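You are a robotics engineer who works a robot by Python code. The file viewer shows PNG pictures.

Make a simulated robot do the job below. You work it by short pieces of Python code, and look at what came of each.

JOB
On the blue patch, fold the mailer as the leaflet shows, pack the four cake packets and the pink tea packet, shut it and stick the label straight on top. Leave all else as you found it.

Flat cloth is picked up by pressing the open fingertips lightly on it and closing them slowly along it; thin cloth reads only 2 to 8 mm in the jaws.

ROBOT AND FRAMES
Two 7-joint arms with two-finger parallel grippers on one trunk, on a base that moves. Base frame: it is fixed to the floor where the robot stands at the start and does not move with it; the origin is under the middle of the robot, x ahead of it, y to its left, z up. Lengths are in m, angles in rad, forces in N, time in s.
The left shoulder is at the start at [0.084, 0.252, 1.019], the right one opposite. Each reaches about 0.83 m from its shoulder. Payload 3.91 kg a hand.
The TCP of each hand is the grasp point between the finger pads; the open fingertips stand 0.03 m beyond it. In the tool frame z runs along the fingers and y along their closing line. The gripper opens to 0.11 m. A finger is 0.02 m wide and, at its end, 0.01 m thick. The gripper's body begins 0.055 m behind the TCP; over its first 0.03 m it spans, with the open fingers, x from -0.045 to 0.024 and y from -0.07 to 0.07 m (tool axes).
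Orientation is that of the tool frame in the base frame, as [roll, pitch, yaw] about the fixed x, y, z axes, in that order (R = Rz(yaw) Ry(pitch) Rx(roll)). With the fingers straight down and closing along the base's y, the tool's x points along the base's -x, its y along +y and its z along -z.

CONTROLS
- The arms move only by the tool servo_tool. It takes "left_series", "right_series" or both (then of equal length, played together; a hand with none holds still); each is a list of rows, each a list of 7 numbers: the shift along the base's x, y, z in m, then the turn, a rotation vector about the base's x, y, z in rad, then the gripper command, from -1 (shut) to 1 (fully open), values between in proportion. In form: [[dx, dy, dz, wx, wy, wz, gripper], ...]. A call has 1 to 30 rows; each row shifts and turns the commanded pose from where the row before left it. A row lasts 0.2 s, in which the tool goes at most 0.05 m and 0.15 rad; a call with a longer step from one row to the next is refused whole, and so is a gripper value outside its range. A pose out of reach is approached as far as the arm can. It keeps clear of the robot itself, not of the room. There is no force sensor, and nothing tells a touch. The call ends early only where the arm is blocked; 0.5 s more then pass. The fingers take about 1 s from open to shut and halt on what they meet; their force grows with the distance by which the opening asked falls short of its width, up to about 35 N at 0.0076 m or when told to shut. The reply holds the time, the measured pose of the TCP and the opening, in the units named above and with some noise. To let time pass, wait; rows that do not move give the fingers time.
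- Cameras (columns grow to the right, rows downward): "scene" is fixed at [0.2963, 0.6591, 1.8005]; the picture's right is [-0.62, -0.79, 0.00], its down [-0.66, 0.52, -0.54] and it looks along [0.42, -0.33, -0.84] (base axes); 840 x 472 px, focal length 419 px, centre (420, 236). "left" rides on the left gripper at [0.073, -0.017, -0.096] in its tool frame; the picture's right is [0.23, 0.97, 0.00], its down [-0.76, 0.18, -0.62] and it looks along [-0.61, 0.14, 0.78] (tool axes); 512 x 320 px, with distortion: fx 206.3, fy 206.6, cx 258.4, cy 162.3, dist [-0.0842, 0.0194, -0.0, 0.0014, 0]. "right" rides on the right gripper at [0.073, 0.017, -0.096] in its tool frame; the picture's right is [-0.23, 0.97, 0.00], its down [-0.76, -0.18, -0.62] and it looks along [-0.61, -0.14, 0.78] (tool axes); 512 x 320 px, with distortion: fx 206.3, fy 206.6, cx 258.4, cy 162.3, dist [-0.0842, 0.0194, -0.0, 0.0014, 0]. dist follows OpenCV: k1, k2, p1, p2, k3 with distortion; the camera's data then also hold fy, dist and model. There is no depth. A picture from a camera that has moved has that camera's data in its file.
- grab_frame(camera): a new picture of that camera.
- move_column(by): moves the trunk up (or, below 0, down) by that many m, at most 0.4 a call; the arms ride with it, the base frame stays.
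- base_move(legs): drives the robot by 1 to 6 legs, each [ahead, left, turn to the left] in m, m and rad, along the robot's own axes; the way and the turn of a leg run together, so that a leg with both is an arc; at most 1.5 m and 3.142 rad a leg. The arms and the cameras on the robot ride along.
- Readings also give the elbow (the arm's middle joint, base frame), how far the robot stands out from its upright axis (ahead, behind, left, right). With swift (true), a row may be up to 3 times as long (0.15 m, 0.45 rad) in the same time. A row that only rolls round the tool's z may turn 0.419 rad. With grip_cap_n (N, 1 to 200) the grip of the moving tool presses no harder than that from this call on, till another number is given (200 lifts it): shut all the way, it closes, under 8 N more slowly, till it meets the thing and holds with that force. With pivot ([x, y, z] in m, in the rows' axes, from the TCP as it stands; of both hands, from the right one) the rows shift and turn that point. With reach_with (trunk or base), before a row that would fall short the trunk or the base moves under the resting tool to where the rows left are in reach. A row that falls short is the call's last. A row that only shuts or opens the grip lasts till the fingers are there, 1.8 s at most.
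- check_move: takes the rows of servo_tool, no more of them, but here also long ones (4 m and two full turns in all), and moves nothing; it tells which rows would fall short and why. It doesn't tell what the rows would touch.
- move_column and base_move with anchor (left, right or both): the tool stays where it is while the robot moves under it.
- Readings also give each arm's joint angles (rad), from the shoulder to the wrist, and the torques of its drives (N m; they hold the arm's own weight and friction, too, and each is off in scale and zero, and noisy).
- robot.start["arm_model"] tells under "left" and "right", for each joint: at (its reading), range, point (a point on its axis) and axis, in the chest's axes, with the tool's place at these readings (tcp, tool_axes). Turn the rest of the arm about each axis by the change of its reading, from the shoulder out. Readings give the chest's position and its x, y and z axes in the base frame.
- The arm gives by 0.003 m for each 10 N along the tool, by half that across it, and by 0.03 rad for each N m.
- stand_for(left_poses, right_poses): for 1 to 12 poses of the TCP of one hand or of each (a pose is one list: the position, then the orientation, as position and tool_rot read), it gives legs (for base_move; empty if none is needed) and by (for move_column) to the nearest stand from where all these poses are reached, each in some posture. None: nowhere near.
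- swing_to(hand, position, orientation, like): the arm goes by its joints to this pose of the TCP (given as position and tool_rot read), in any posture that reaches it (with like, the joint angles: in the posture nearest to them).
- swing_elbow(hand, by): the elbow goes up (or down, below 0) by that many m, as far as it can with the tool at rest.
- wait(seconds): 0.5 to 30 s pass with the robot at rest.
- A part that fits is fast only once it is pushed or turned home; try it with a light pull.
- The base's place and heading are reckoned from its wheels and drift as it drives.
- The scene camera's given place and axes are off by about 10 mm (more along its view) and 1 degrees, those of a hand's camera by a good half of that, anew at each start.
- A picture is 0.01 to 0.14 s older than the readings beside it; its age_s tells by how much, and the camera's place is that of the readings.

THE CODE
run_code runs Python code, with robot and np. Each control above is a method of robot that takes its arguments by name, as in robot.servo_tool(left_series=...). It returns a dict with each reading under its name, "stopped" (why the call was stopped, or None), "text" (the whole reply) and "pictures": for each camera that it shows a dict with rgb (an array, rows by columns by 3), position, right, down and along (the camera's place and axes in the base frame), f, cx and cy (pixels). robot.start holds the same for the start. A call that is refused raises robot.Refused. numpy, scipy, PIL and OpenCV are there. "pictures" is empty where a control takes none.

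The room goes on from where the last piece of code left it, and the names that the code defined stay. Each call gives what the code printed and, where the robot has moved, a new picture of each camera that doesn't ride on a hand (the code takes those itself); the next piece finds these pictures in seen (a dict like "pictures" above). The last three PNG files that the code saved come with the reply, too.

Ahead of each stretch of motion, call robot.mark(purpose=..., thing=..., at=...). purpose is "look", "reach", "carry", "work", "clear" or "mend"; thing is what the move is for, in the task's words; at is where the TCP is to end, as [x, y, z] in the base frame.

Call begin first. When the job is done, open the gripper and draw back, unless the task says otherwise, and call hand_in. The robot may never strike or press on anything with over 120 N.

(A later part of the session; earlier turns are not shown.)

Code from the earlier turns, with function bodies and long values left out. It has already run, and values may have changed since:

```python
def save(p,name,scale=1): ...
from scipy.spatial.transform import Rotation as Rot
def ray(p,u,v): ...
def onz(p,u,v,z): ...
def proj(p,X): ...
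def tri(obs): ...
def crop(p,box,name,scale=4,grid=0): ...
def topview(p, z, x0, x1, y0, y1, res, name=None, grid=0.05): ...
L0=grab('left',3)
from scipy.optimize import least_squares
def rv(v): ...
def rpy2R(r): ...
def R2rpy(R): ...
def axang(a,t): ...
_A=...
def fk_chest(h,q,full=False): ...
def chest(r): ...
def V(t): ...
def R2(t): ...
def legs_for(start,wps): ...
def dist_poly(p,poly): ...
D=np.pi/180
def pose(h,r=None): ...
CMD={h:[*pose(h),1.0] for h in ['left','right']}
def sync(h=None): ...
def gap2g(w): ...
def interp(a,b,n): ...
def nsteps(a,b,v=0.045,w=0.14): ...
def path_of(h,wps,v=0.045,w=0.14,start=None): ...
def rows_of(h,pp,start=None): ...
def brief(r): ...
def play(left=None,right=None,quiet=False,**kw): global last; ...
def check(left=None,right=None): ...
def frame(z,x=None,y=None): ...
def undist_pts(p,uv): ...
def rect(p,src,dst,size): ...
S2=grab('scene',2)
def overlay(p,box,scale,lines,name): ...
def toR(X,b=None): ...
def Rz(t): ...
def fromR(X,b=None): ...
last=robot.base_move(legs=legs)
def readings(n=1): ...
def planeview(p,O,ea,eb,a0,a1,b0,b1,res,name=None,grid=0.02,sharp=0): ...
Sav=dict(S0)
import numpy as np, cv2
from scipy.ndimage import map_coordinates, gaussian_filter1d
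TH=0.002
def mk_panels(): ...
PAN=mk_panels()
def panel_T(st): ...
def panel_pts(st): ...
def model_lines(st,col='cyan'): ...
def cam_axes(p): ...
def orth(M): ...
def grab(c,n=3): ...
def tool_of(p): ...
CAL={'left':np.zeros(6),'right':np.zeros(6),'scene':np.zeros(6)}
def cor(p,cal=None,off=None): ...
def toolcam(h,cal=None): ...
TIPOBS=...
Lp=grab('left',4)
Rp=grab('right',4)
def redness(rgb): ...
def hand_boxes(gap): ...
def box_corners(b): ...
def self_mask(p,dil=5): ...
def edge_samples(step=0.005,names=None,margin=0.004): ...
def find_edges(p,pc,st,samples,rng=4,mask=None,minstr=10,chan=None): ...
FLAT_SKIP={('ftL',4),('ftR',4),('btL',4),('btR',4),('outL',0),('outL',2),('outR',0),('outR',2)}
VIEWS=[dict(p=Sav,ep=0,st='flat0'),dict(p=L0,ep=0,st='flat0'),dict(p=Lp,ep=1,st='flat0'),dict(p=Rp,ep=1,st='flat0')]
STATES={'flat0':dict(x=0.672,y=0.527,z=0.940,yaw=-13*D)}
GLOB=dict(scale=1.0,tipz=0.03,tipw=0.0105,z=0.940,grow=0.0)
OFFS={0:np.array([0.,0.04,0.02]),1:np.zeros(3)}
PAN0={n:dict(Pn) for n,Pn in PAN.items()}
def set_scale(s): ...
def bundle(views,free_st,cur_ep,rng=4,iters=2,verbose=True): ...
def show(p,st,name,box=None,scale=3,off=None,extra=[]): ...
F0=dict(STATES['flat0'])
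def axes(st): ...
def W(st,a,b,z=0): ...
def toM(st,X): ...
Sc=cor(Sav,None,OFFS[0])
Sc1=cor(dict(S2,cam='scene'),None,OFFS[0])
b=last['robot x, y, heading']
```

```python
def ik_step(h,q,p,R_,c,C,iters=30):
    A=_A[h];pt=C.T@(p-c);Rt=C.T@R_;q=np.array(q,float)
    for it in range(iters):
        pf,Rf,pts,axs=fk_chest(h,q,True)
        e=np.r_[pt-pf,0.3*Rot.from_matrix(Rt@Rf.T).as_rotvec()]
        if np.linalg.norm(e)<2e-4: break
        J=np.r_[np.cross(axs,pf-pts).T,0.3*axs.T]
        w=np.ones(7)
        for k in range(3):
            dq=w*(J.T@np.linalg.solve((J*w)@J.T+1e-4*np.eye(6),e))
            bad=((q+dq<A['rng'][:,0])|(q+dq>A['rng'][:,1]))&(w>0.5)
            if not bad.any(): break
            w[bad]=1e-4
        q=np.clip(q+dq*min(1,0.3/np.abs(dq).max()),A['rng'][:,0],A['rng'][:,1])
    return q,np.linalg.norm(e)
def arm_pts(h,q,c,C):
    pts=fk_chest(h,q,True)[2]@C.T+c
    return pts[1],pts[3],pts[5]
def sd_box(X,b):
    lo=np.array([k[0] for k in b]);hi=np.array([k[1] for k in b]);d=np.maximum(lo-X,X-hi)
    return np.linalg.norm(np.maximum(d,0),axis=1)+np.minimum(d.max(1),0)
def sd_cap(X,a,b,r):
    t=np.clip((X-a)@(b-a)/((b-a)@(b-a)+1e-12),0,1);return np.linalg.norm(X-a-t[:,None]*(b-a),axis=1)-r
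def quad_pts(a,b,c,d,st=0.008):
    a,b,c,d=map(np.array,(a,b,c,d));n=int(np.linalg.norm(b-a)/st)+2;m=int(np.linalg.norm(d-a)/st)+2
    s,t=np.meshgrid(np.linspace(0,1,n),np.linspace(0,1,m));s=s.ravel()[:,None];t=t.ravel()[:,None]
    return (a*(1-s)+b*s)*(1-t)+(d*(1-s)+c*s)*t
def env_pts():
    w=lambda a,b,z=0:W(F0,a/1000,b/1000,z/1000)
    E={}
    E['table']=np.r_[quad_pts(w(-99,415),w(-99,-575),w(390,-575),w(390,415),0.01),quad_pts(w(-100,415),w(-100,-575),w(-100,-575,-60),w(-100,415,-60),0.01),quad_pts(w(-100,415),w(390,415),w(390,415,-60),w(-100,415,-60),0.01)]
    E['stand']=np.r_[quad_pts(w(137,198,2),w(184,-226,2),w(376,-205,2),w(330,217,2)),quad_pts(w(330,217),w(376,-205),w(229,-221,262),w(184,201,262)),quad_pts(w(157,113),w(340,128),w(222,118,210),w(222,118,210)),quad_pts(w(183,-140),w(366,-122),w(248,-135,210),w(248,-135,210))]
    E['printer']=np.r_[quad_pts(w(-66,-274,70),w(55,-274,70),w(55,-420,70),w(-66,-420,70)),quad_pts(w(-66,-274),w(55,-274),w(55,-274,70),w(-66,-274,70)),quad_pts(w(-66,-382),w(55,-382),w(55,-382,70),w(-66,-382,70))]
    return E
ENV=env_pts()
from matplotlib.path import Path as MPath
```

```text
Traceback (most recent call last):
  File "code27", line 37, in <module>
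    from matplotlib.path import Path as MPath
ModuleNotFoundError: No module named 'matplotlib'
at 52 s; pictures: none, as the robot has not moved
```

```python
def panel_cloud():
    out={}
    for n,Pn in PAN0.items():
        V_=Pn['poly'][:,:2]*1000;pts=[]
        for a,b in zip(V_,np.roll(V_,-1,0)): pts+=list(np.linspace(a,b,int(np.linalg.norm(b-a)/3)+2))
        for x in np.arange(V_[:,0].min(),V_[:,0].max(),5):
            for y in np.arange(V_[:,1].min(),V_[:,1].max(),5):
                if cv2.pointPolygonTest(V_.astype(np.float32),(float(x),float(y)),False)>0: pts.append((x,y))
        out[n]=np.c_[np.array(pts)/1000,np.zeros(len(pts))]
    return out
PCL=panel_cloud()
def box_cloud(st):
    T=panel_T(dict(st,z=st.get('zz',GLOB['z'])))
    return {n:PCL[n]*GLOB['scale']@T[n][0].T+T[n][1] for n in PAN}
def parts_sd(h,p,R_,gap,arm):
    B=hand_boxes(gap);s=-1 if h=='left' else 1
    loc=lambda X:(X-p)@R_
    f={'fingers':lambda X:np.min([sd_box(loc(X),b) for b in B[:6]],0),
       'body':lambda X:np.minimum(sd_box(loc(X),B[6]),sd_cap(X,p-0.115*R_[:,2],p-0.17*R_[:,2],0.042)),
       'cam':lambda X:sd_box(loc(X),((0.02,0.097),(s*0.017-0.02,s*0.017+0.02),(-0.135,-0.085))),
       'wrist':lambda X:np.linalg.norm(X-(p-0.19*R_[:,2]),axis=1)-0.06}
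    if arm is not None:
        sh,el,wr=arm
        f['fore']=lambda X:sd_cap(X,el,wr,0.058);f['upper']=lambda X:sd_cap(X,sh,el,0.06)
    return f
def hand_cloud(h,p,R_,gap,arm):
    s=-1 if h=='left' else 1;pts=[]
    for b in hand_boxes(gap)+[((0.02,0.097),(s*0.017-0.02,s*0.017+0.02),(-0.135,-0.085))]:
        g=np.array(np.meshgrid(*[np.linspace(k[0],k[1],max(2,int((k[1]-k[0])/0.012)+1)) for k in b])).reshape(3,-1).T;pts.append(g@R_.T+p)
    dirs=np.array([[x,y,z] for x in(-1,0,1) for y in(-1,0,1) for z in(-1,0,1) if (x,y,z)!=(0,0,0)],float);dirs/=np.linalg.norm(dirs,axis=1)[:,None]
    pts.append(p-0.19*R_[:,2]+0.06*dirs)
    if arm is not None:
        for t in np.linspace(0,1,6): pts.append(arm[1]*t+arm[2]*(1-t)+0.058*dirs)
    return np.concatenate(pts)
def simulate(left=None,right=None,sts=None,ch=None,q0=None,thr=0.012,every=1,ignore=(),start=None,show_q=True):
    c,C=ch or chest(last);n=max(len(left or []),len(right or []));start=start or CMD
    PP={h:(list(p)+[p[-1]]*(n-len(p)) if p else [start[h]]*n) for h,p in [('left',left),('right',right)]}
    q={h:np.array((q0 or {}).get(h,last[h+'_joint angles'])) for h in PP};worst={};qs={h:[] for h in PP}
    for i in range(n):
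        st=None if sts is None else (sts[min(i,len(sts)-1)] if isinstance(sts,list) else sts)
        cl=dict(ENV,**(box_cloud(st) if st else {}));G={}
        for h in PP:
            p,R_,g=PP[h][i];q[h],e=ik_step(h,q[h],p,R_,c,C);qs[h].append(q[h].copy())
            if e>2e-3: worst.setdefault((h,'IK','-'),(-e,i))
            G[h]=(p,R_,(g+1)*0.055,arm_pts(h,q[h],c,C))
        if i%every and i!=n-1: continue
        cl['L']=hand_cloud('left',*G['left'])
        for h in PP:
            for part,f in parts_sd(h,*G[h]).items():
                for o,X in cl.items():
                    if (o=='L' and h=='left') or (h,part,o) in ignore or (part,o) in ignore: continue
                    d=f(X).min()
                    if d<thr and d<worst.get((h,part,o),(1,0))[0]: worst[(h,part,o)]=(d,i)
    for k,(d,i) in sorted(worst.items()): print('  ',k,'%.1f mm @%d'%(d*1000,i))
    if show_q:
        for h,p in [('left',left),('right',right)]:
            if p: print(h,'q end',np.round(q[h],2),'margin',np.round(np.minimum(np.array(qs[h])-_A[h]['rng'][:,0],_A[h]['rng'][:,1]-np.array(qs[h])).min(0),2),'elbow',np.round(toM(F0,G[h][3][1]),3))
    return q
def RM(st,z,x=None,y=None): return Rz(st['yaw'])@frame(z,x,y)
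F1=dict(F0);F1['x'],F1['y']=W(F0,-0.008,0.14)[:2]
RL0=RM(F0,[0,-1,0],x=[-1,0,0])
e=30*D;RRp=RM(F0,[0,np.cos(e),-np.sin(e)],x=[0,np.sin(e),np.cos(e)])
TIPOFF=np.array([-0.0095,0,0.03])
pinp=W(F1,0.025,-0.088,0.002)-RRp@TIPOFF
sync()
ppL=path_of('left',[(W(F0,-0.172,0.235,0.10),rv([0,0,0])@RM(F0,[0,-1,-0.35],x=[-1,0,0]),gap2g(0.06)),(W(F0,-0.172,0.20,0.001),RL0,gap2g(0.05))])
ppR=path_of('right',[(pinp+[0,0,0.07],RRp,-1)])
print(len(ppL),len(ppR));simulate(ppL,ppR,F0,thr=0.03)
print(check(ppL,ppR))
```

```text
12 14
   ('left', 'body', 'table') 27.0 mm @11
   ('left', 'fore', 'table') 14.2 mm @11
   ('left', 'wrist', 'table') 12.2 mm @11
left q end [ 0.41  0.45 -0.42  1.77 -1.16  1.14 -3.  ] margin [0.54 0.85 1.1  0.32 1.7  0.28 0.  ] elbow [-0.457  0.507 -0.012]
right q end [ 1.69  0.69 -1.62  1.37 -0.64  0.87 -1.32] margin [0.49 1.02 0.93 0.93 1.93 0.06 1.09] elbow [-0.229 -0.312  0.243]
every row is in reach
at 52 s; pictures: scene
```

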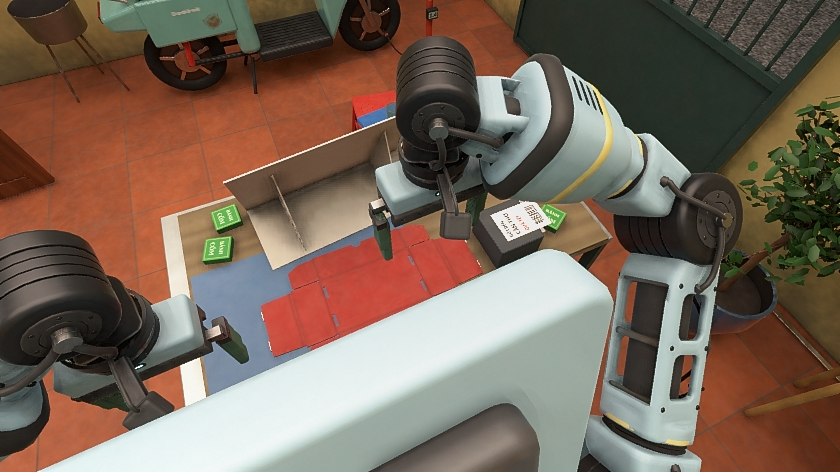

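```python
y12=12*D
RL0=RM(F0,[np.sin(y12),-np.cos(y12),0],x=[-1,0,0])
gL=W(F0,-0.166,0.111,0.001)
preL=gL-0.085*RL0[:,2]
ppL=path_of('left',[(preL+W(F0,0,0.035,0.10)-W(F0,0,0,0),RM(F0,[np.sin(y12),-np.cos(y12),-0.35],x=[-1,0,0]),gap2g(0.05)),(preL,RL0,gap2g(0.04))])
simulate(ppL,ppR,F0,thr=0.03)
t=check(ppL,ppR);print(t)
if 'every row' in t:
    robot.mark(purpose='reach',thing='mailer',at=list(map(float,gL)))
    play(ppL,ppR)
    print(toM(F0,last['left_elbow']),toM(F0,last['right_elbow']))
    Lp=grab('left',4);Rp=grab('right',4)
    show(Lp,F0,'a.png');show(Rp,F0,'b.png')
```

```text
('left', 'fingers', 'earL') 22.4 mm @11
left q end [ 0.24  0.42 -0.35  1.93 -1.31  0.95 -2.93] margin [0.54 0.82 1.   0.18 1.52 0.29 0.07] elbow [-0.508  0.496 -0.023]
right q end [ 1.69  0.69 -1.62  1.37 -0.64  0.87 -1.32] margin [0.49 1.02 0.93 0.93 1.93 0.06 1.09] elbow [-0.229 -0.312  0.243]
every row is in reach
t=55.9 stopped=None
 left p=[0.542  0.7599 0.9388] err(mm)=[-2.3  0.6 -0.4] rot_err=[ 0.001 -0.001 -0.002] gap=0.0402 q=[ 0.31  0.56 -0.51  1.94 -1.16  0.78 -3.01] tq=[ 5.5  3.6  5.   6.3  1.1 -0.2 -0.1]
 right p=[0.7032 0.5533 1.0335] err(mm)=[ 1.3 -0.9  0. ] rot_err=[0.001 0.002 0.003] gap=0.0001 q=[ 1.73  0.68 -1.67  1.36 -0.58  0.86 -1.36] tq=[19.3 -1.1  7.1 -0.7  0.6 -0.4 -0.2]
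 left joints allow a turn about the tool's z of: [0.0, -6.283] | right joints allow a turn about the tool's z of: [5.061, -1.92]
[-0.4934  0.5417 -0.0024] [-0.227  -0.3099  0.2517]
at 56 s; pictures: scene, a.png, b.png
```

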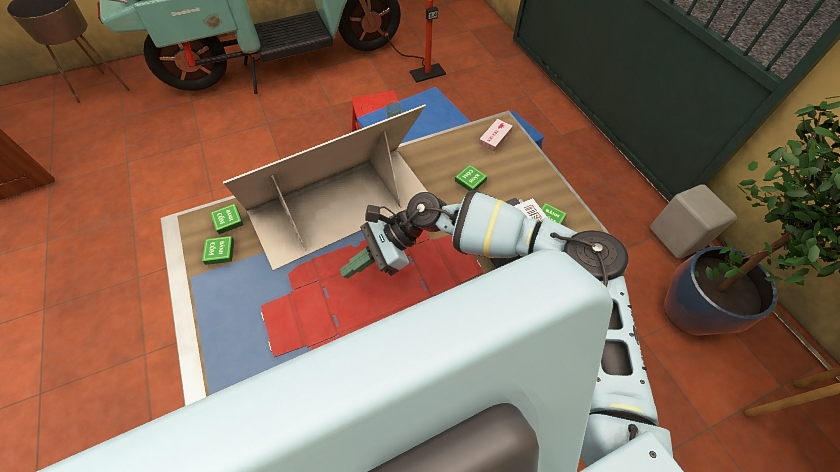

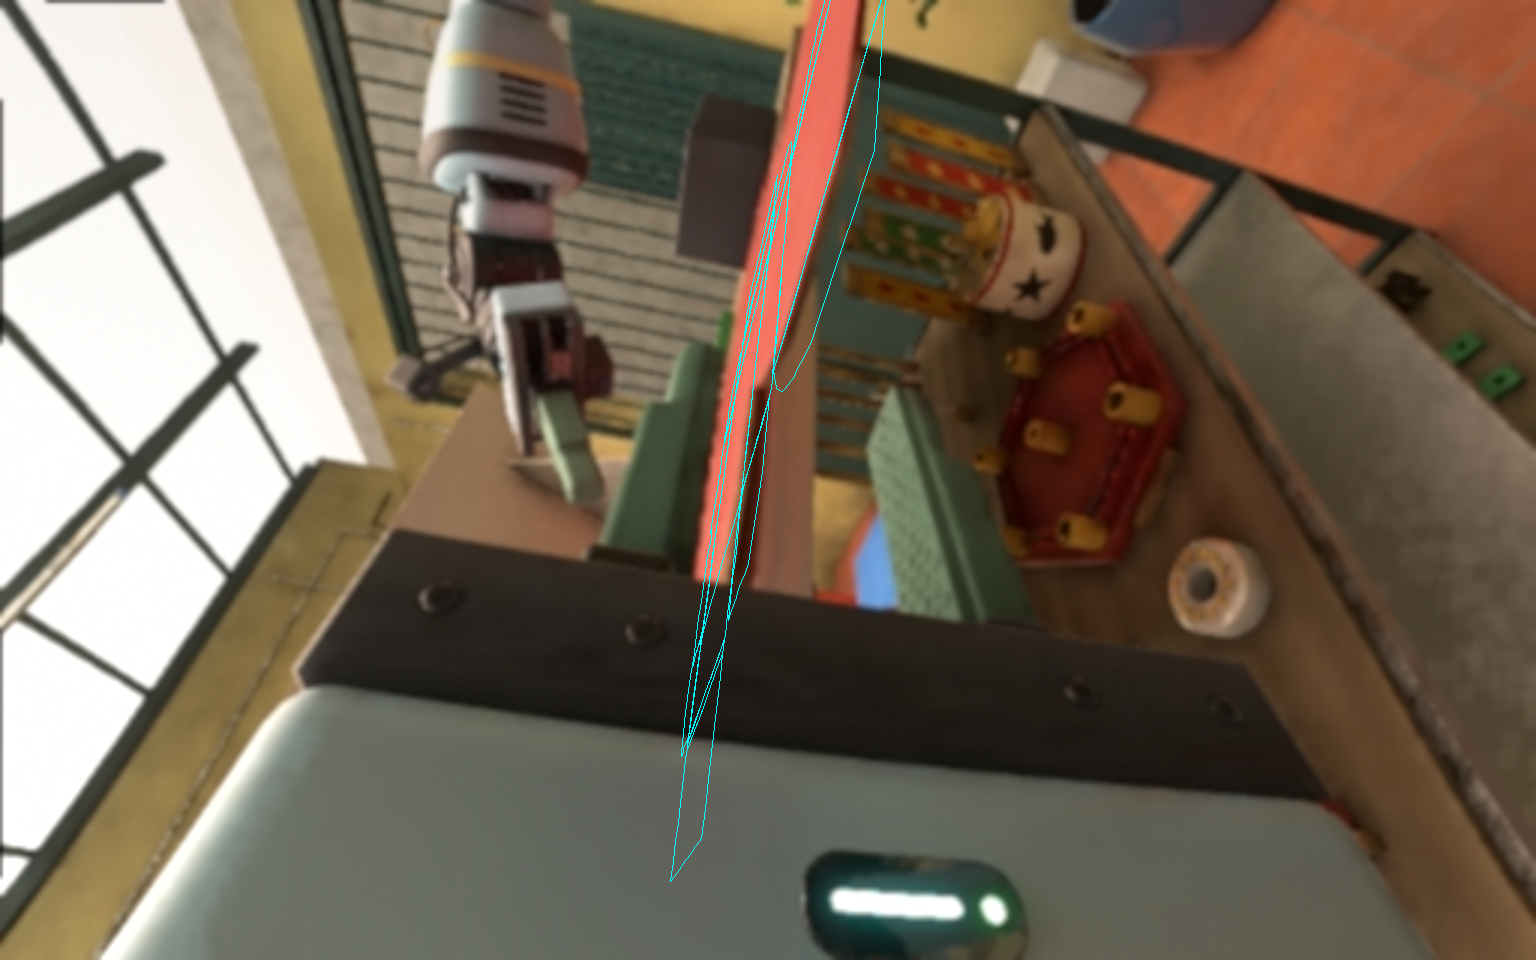

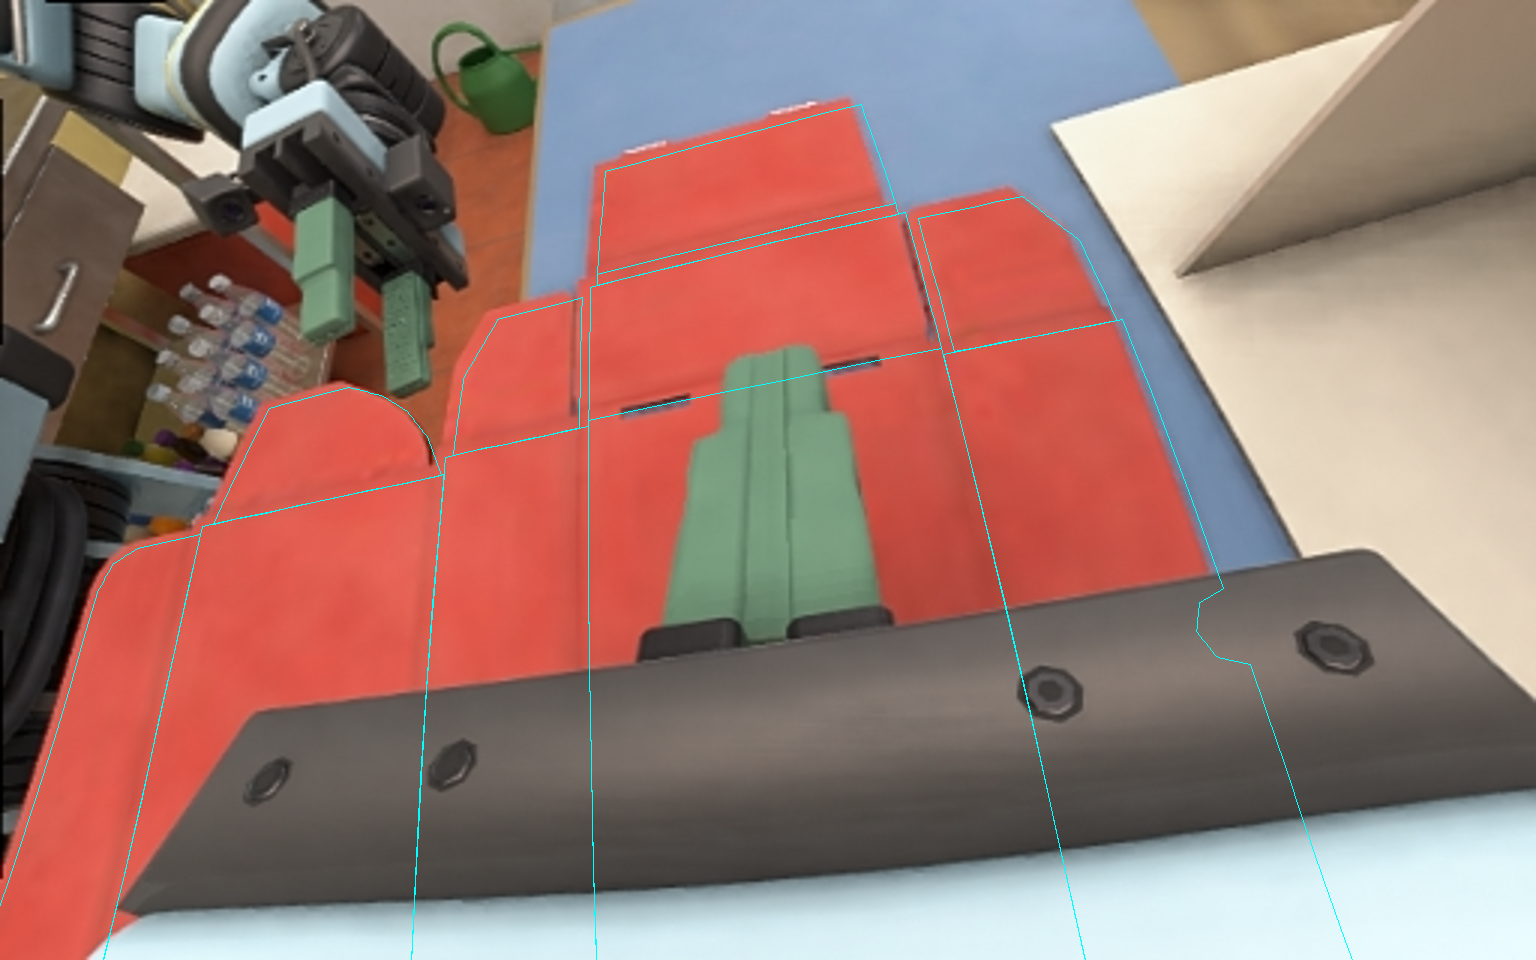

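```python
VIEWS+= [dict(p=Rp,ep=1,st='flat0'),dict(p=Lp,ep=1,st='flat0',names=['earL','tuck'])]
bundle(VIEWS[:-1],{'flat0':['x','y','yaw','back']},1,rng=6,iters=3)
show(Lp,STATES['flat0'],'a.png',box=(190,0,350,210),scale=6);show(Rp,STATES['flat0'],'b.png')
crop(Rp,(60,20,320,160),'c.png',6,10)
```

```text
rms [(271, 0.12), (50, 0.2), (170, 0.14), (162, 0.15), (139, 0.1)]
left [-0.0048  0.0022 -0.0069  0.0062 -0.0039 -0.0017]
right [-0.0014  0.0007  0.0109 -0.0034  0.0058  0.0002]
scene [-0.0147 -0.0017  0.0182  0.0063  0.0127  0.0004]
{'scale': 0.9838, 'tipz': 0.0295, 'tipw': 0.0095, 'z': 0.9426, 'grow': 0.0001} sd [0.0024 0.0006 0.0001 0.0009 0.0002] {0: array([-0.0117,  0.0474,  0.0238]), 1: array([0., 0., 0.])}
flat0 x 0.6761 +- 0.0007
flat0 y 0.5314 +- 0.0007
flat0 yaw -0.2317 +- 0.0024
flat0 back -0.6065 +- 0.1693
at 56 s; pictures: a.png, b.png, c.png
```

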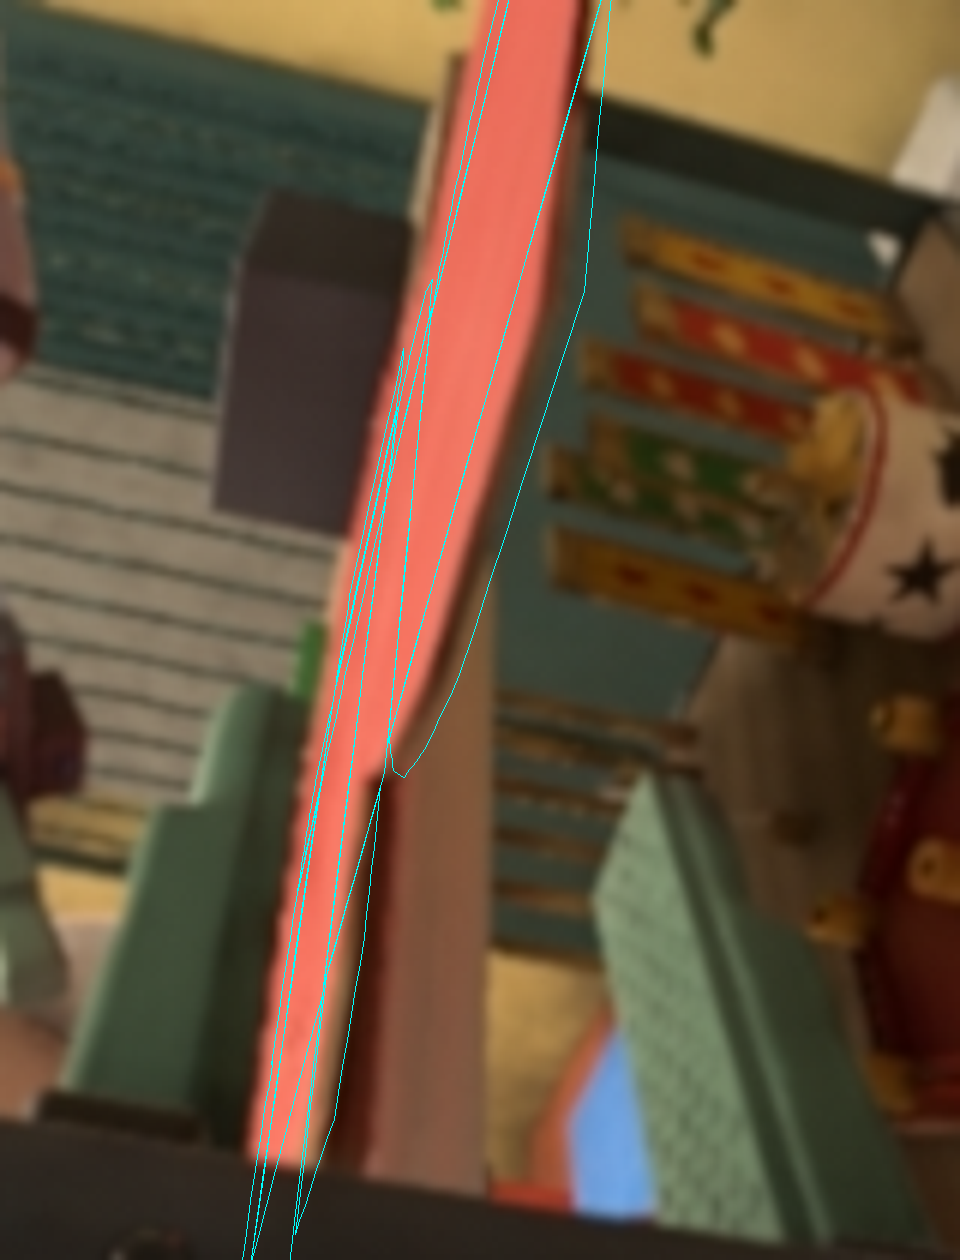

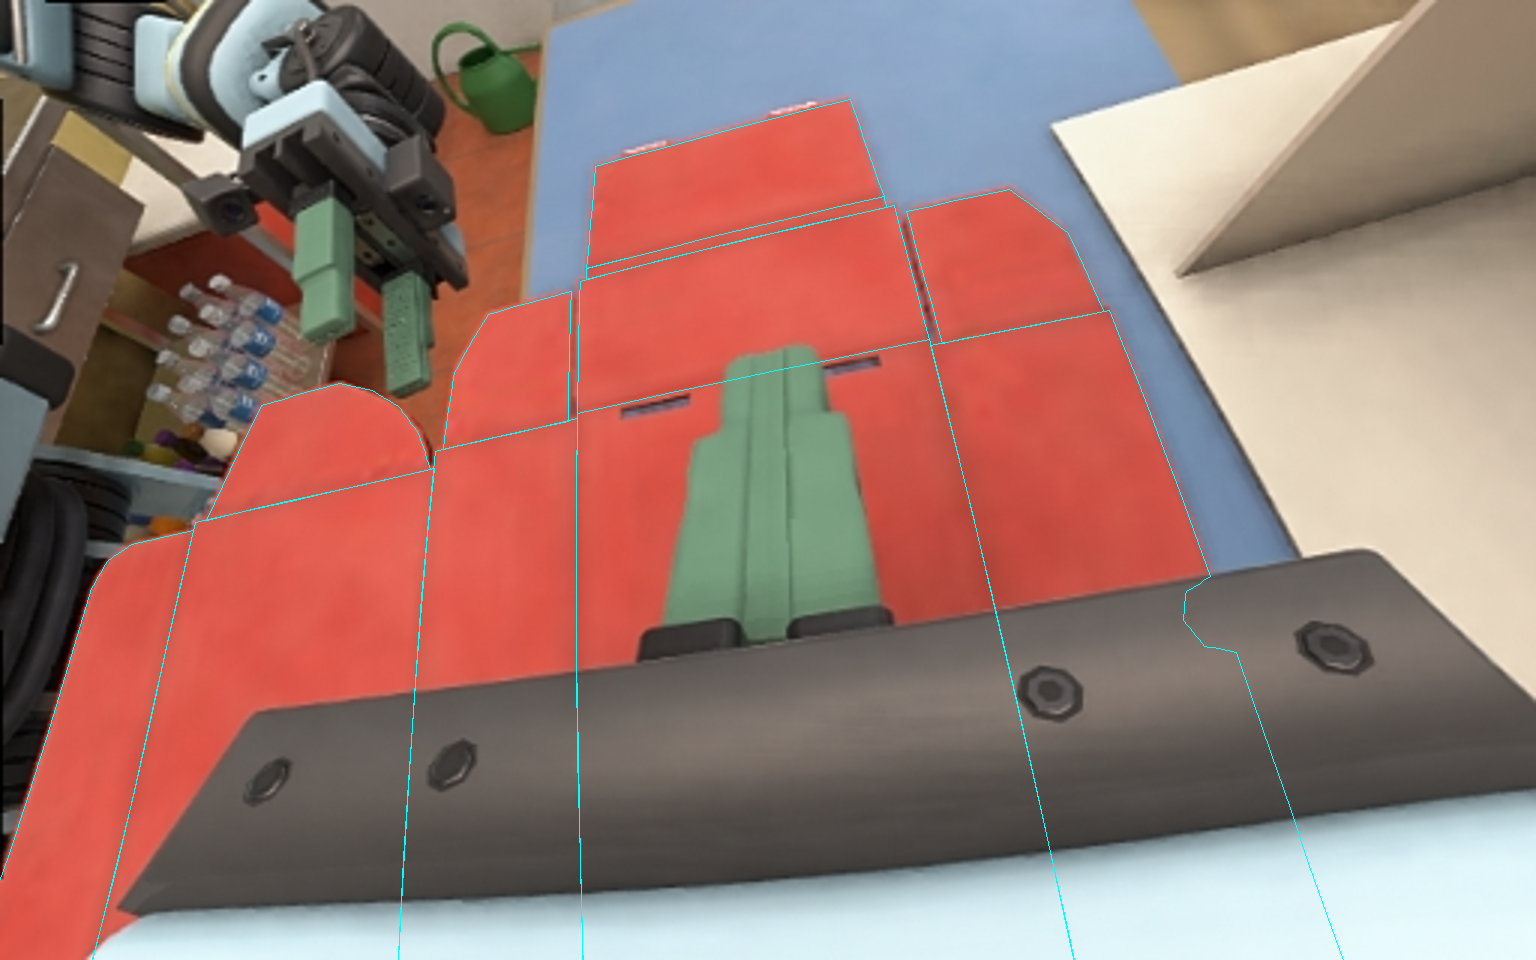

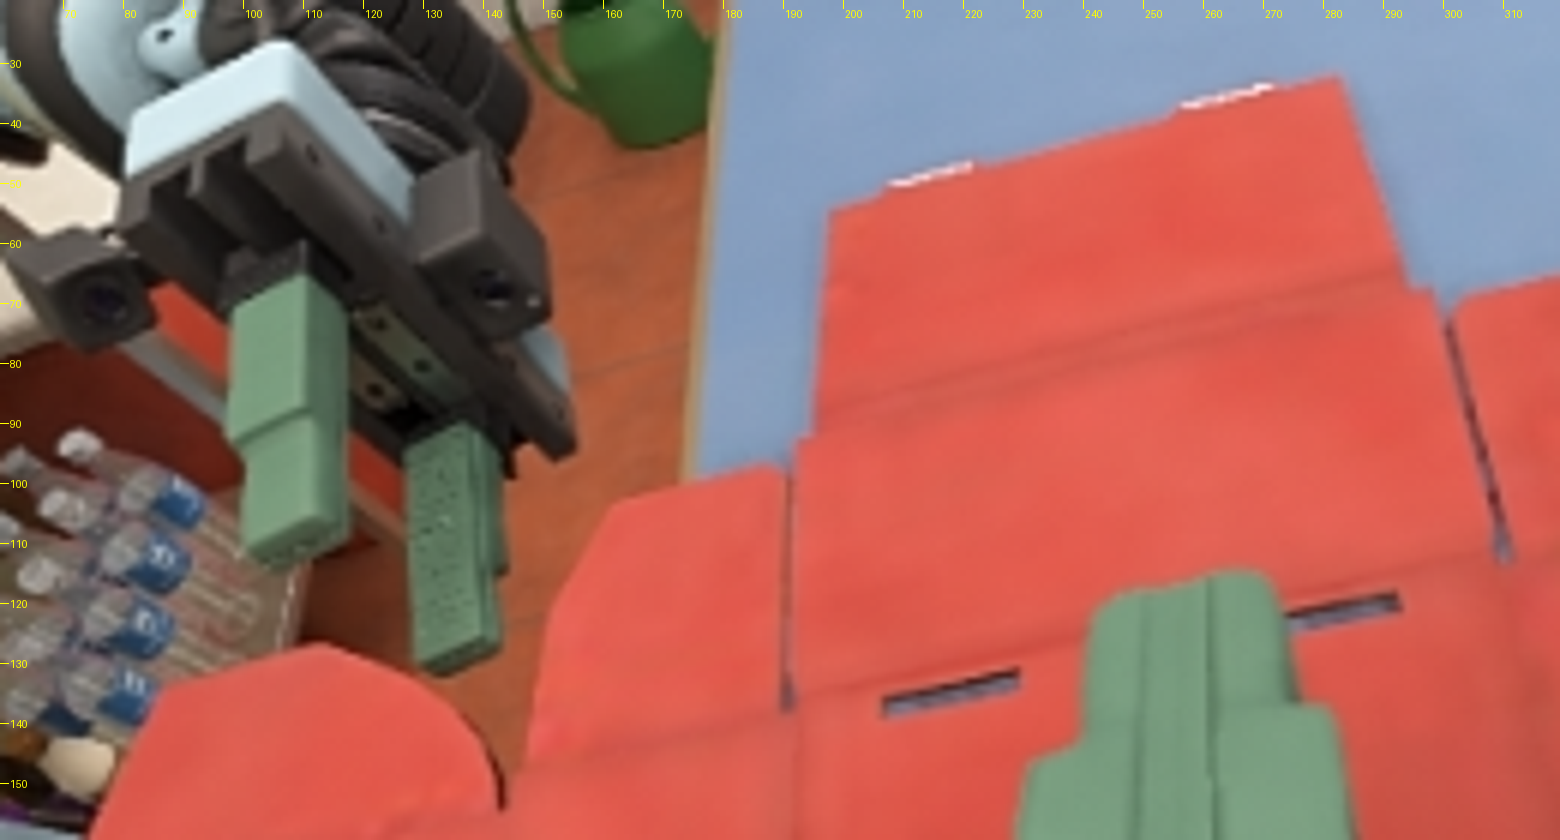

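```python
VIEWS.pop()
GLOB['z']=0.9430
F0=dict(STATES['flat0'],back=0)
ENVS=0.99
def env_pts():
    w=lambda a,b,z=0:W(F0,a/1000*ENVS,b/1000*ENVS,z/1000*ENVS)
    E={}
    E['table']=np.r_[quad_pts(w(-99,415),w(-99,-575),w(390,-575),w(390,415),0.01),quad_pts(w(-100,415),w(-100,-575),w(-100,-575,-60),w(-100,415,-60),0.01),quad_pts(w(-100,415),w(390,415),w(390,415,-60),w(-100,415,-60),0.01)]
    E['stand']=np.r_[quad_pts(w(137,198,2),w(184,-226,2),w(376,-205,2),w(330,217,2)),quad_pts(w(330,217),w(376,-205),w(229,-221,262),w(184,201,262)),quad_pts(w(157,113),w(340,128),w(222,118,210),w(222,118,210)),quad_pts(w(183,-140),w(366,-122),w(248,-135,210),w(248,-135,210))]
    E['printer']=np.r_[quad_pts(w(-66,-274,70),w(55,-274,70),w(55,-420,70),w(-66,-420,70)),quad_pts(w(-66,-274),w(55,-274),w(55,-274,70),w(-66,-274,70)),quad_pts(w(-66,-382),w(55,-382),w(55,-382,70),w(-66,-382,70))]
    return E
ENV=env_pts()
def hand_boxes(gap):
    g=gap/2;B=[]
    for s in [-1,1]:
        B.append(((-0.01,0.01),sorted((s*g,s*(g+0.010))),(0.005,0.03)))
        B.append(((-0.01,0.01),sorted((s*g,s*(g+0.015))),(-0.045,0.005)))
        B.append(((-0.012,0.012),sorted((s*(g+0.002),s*(g+0.017))),(-0.058,-0.044)))
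    B.append(((-0.024,0.024),(-0.07,0.07),(-0.115,-0.055)))
    return B
BLK=((-0.045,-0.02),(-0.018,0.018),(-0.10,-0.055))
def parts_sd(h,p,R_,gap,arm):
    B=hand_boxes(gap);s=-1 if h=='left' else 1
    loc=lambda X:(X-p)@R_
    f={'fingers':lambda X:np.min([sd_box(loc(X),b) for b in B[:6]],0),
       'body':lambda X:np.min([sd_box(loc(X),B[6]),sd_box(loc(X),BLK),sd_cap(X,p-0.125*R_[:,2],p-0.17*R_[:,2],0.04)],0),
       'cam':lambda X:sd_box(loc(X),((0.02,0.097),(s*0.017-0.02,s*0.017+0.02),(-0.135,-0.085))),
       'wrist':lambda X:np.linalg.norm(X-(p-0.19*R_[:,2]),axis=1)-0.055}
    if arm is not None:
        sh,el,wr=arm
        f['fore']=lambda X:np.minimum(sd_cap(X,el,wr,0.04),sd_cap(X,el,wr+0.38*(el-wr),0.056));f['upper']=lambda X:sd_cap(X,sh,el,0.06)
    return f
F1=dict(F0);F1['x'],F1['y']=W(F0,-0.008,0.14)[:2]
gL=W(F0,-0.164,0.110,0.001)
pA=path_of('left',[(gL,RL0,gap2g(0.03),0.03)])
pA+=[[gL,RL0,-1.0]]
dv=W(F1,0,0)-W(F0,0,0)
pB=path_of('left',[(gL+W(F0,-0.008,0.02)-W(F0,0,0),None,None,0.02),(gL+dv,None,None,0.025)],start=pA[-1])
simulate(pA,None,F0,thr=0.008)
t=check(pA+pB);print(t)
if 'every row' in t:
    robot.mark(purpose='reach',thing='mailer',at=list(map(float,gL)))
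    play(pA)
    robot.mark(purpose='carry',thing='mailer',at=list(map(float,gL+dv)))
    play(pB)
    Rp=grab('right',4);Lp=grab('left',2)
    show(Rp,F1,'b.png');show(Lp,None,'a.png')
```

```text
('left', 'body', 'earL') 7.3 mm @3
   ('left', 'fingers', 'earL') 0.0 mm @3
   ('left', 'fingers', 'lid') 0.0 mm @3
left q end [ 0.46  0.42 -0.68  1.87 -1.33  0.66 -2.88] margin [1.52 0.82 1.88 0.6  1.53 1.27 0.04] elbow [-0.444  0.488 -0.021]
every row is in reach
t=57.3 stopped=None
 left p=[0.5385 0.6753 0.945 ] err(mm)=[-3.2 -0.9  1. ] rot_err=[-0.005 -0.002 -0.003] gap=0.0021 q=[ 0.45  0.41 -0.68  1.88 -1.35  0.66 -2.87] tq=[ 6.5  0.8  4.5  7.4  1.  -0.2  0. ]
 right p=[0.7029 0.5531 1.0332] err(mm)=[ 1.  -1.1 -0.3] rot_err=[0.001 0.002 0.005] gap=0.0001 q=[ 1.73  0.68 -1.67  1.36 -0.58  0.86 -1.36] tq=[20.2 -1.3  7.7 -1.   0.7 -0.3 -0.2]
 left joints allow a turn about the tool's z of: [0.175, -6.283]
t=59.2 stopped=None
 left p=[0.5669 0.8159 0.943 ] err(mm)=[ 0.8  1.6 -1. ] rot_err=[-0.006 -0.008 -0.006] gap=0.0023 q=[ 0.25  0.55 -0.28  1.89 -1.12  1.   -3.02] tq=[ 4.5  4.   4.5  5.3  0.8 -0.3  0. ]
 right p=[0.7031 0.5545 1.0341] err(mm)=[1.2 0.3 0.6] rot_err=[0.001 0.002 0.005] gap=0.0001 q=[ 1.73  0.68 -1.67  1.36 -0.58  0.86 -1.36] tq=[20.7 -1.2  7.4 -1.1  0.7 -0.4 -0.2]
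 left joints allow a turn about the tool's z of: [0.0, -6.283]
at 59 s; pictures: scene, b.png, a.png
```

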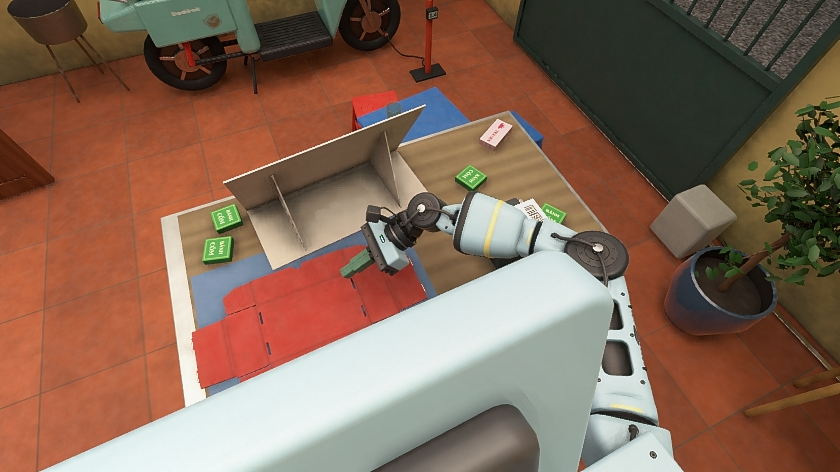

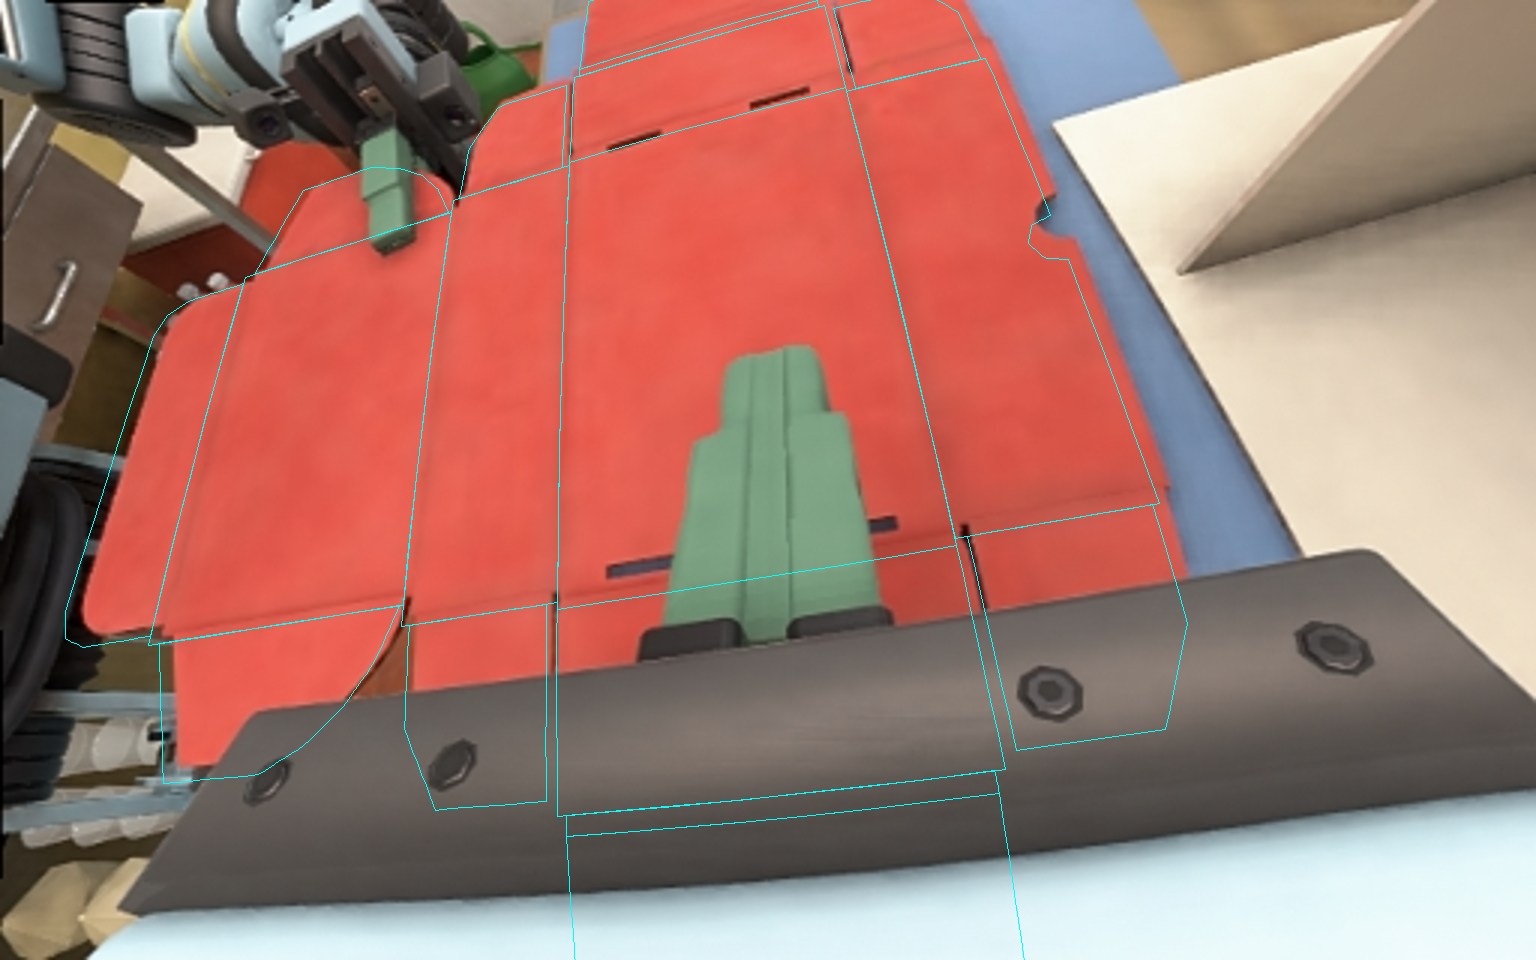

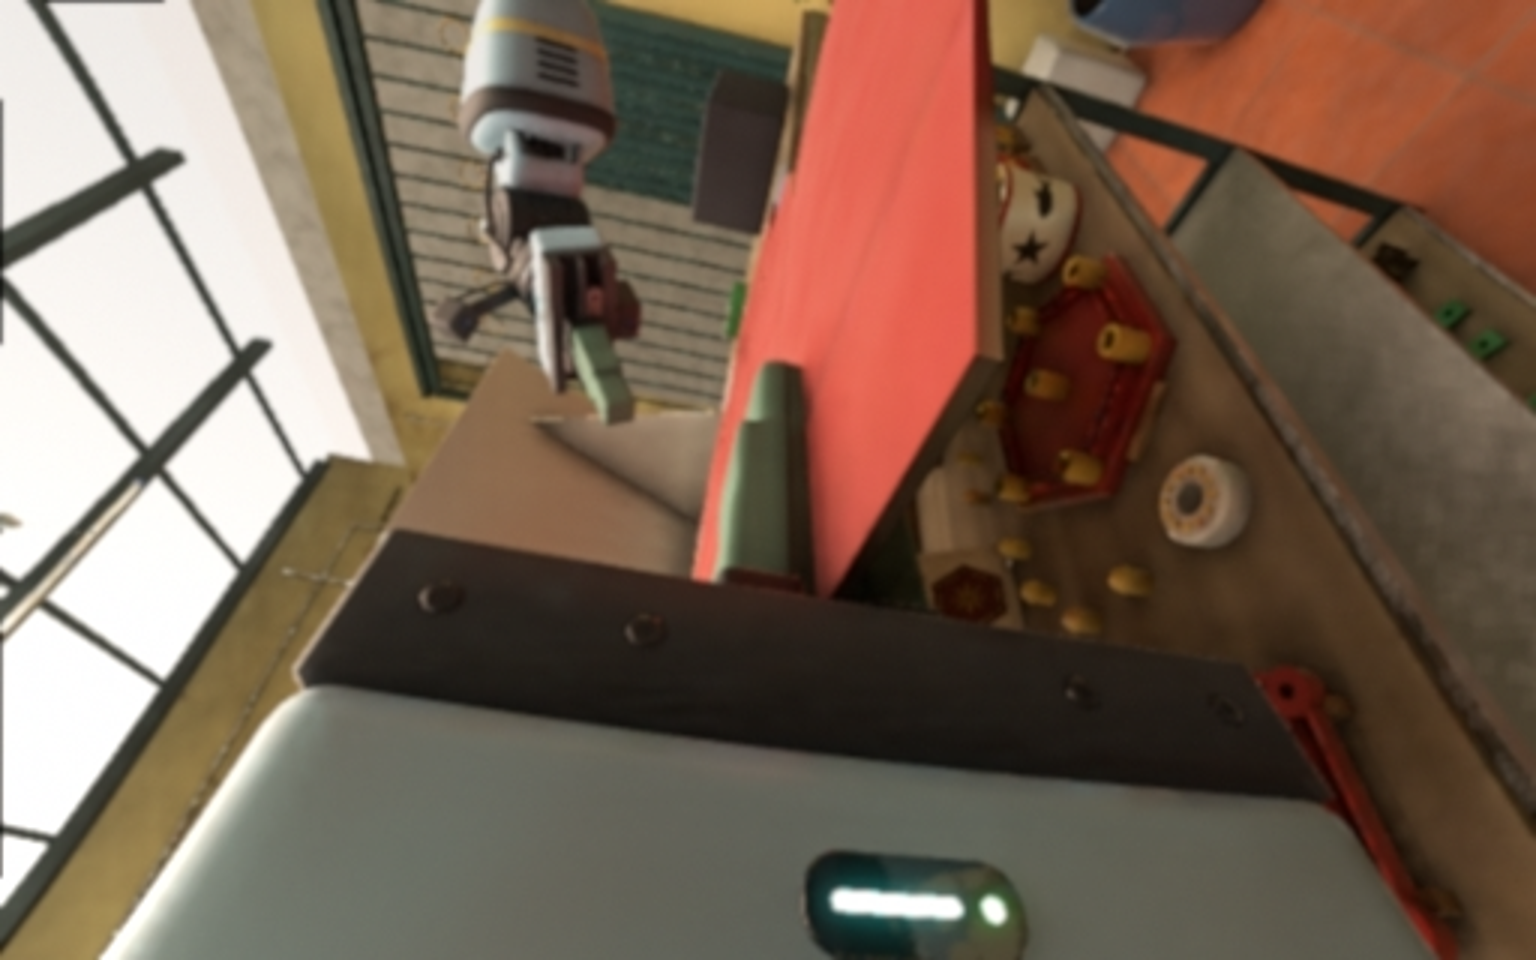

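```python
def other_mask(p,dil=3):
    m=self_mask(p);pc=cor(p,None,OFFS[0] if p['cam']=='scene' else None)
    c,C=chest(last)
    for h in ['left','right']:
        if h==p['cam']: continue
        tp,tR=pose(h);s=-1 if h=='left' else 1
        arm=arm_pts(h,last[h+'_joint angles'],c,C)
        groups=[box_corners(b)@tR.T+tp for b in hand_boxes(last[h+'_finger_gap'])+[BLK,((0.02,0.097),(s*0.017-0.02,s*0.017+0.02),(-0.135,-0.085)),((-.045,.045),(-.045,.045),(-0.24,-0.11))]]
        cube=np.array([[x,y,z] for x in(-1,1) for y in(-1,1) for z in(-1,1)])*0.05
        groups+=[np.r_[arm[1]+cube,arm[2]+cube]]
        for G in groups:
            d=G-pc['position']
            if ((d@pc['along'])/np.linalg.norm(d,axis=1)).min()<0.35: continue
            mm=np.zeros_like(m);cv2.fillConvexPoly(mm,cv2.convexHull(proj(pc,G).round().astype(np.int32)),1)
            m|=cv2.dilate(mm,np.ones((2*dil+1,2*dil+1),np.uint8))
    return m
def cc(p): return cor(p,None,OFFS[0] if p['cam']=='scene' else None)
def fit_state(ps,st,free,skip=FLAT_SKIP,names=None,rngs=(8,4,2),prior=None,masks=None):
    st=dict(st);st.setdefault('zz',GLOB['z'])
    smp=[s for s in edge_samples(step=0.004,names=names) if (s[0],s[1]) not in skip]
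    masks=masks or [other_mask(p) for p in ps];x00=np.array([st.get(k,0) for k in free],float)
    sg=np.array([(prior or {}).get(k,{'x':.02,'y':.02,'yaw':.1,'zz':.01,'roll':.05,'pitch':.05}.get(k,30)) for k in free])
    for rng in rngs:
        OB=[find_edges(p,cc(p),dict(st,z=st['zz']),smp,rng,mask=m) for p,m in zip(ps,masks)]
        def res(x,split=False):
            s2=dict(st,**dict(zip(free,x)));T=panel_T(dict(s2,z=s2['zz']));rr=[]
            for p,ob in zip(ps,OB):
                if not ob: continue
                Rm=np.array([T[o[0]][0] for o in ob]);Xw=np.einsum('nij,nj->ni',Rm,np.array([o[2] for o in ob]))+np.array([T[o[0]][1] for o in ob])
                uv=np.array([o[4] for o in ob]);m=np.array([o[5] for o in ob]);pc=cc(p)
                rr.append(np.maximum(((proj(pc,Xw+Rm[:,:,2]*TH/2)-uv)*m).sum(1),((proj(pc,Xw-Rm[:,:,2]*TH/2)-uv)*m).sum(1)))
            if split: return rr
            e=np.concatenate(rr)/0.5
            return np.r_[np.sign(e)*np.sqrt(2*np.log1p(e*e/2))*0.5,(x-x00)/sg]
        s=least_squares(res,[st.get(k,0) for k in free],x_scale=sg);st.update(dict(zip(free,map(float,s.x))))
    sd=np.sqrt(np.diag(np.linalg.pinv(s.jac.T@s.jac)))
    print('fit',[(len(e),round(float(np.median(np.abs(e))),2)) for e in res(s.x,True)],', '.join('%s=%.4f±%.4f'%(k,st[k],d) for k,d in zip(free,sd)))
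    print('  centre in F0',toM(F0,[st['x'],st['y'],st['zz']])*1000,'yaw',(st['yaw']-F0['yaw'])/D)
    return st
F1=fit_state([Rp],F1,['x','y','yaw'])
F1b=fit_state([Rp],F1,['x','y','yaw','zz','roll','pitch','back'])
show(Rp,F1b,'b.png');show(Lp,F1b,'a.png')
```

```text
fit [(129, 0.54)] x=0.7063±0.0002, y=0.6719±0.0007, yaw=-0.2351±0.0021
  centre in F0 [ -2.8464 143.6419   0.    ] yaw -0.19324237310903347
fit [(143, 0.12)] x=0.7030±0.0007, y=0.6746±0.0007, yaw=-0.2329±0.0016, zz=0.9452±0.0004, roll=0.0013±0.0018, pitch=-0.0461±0.0121, back=1.6425±0.7792
  centre in F0 [ -6.6988 145.4905   2.1903] yaw -0.06804339398919064
at 59 s; pictures: b.png, a.png
```

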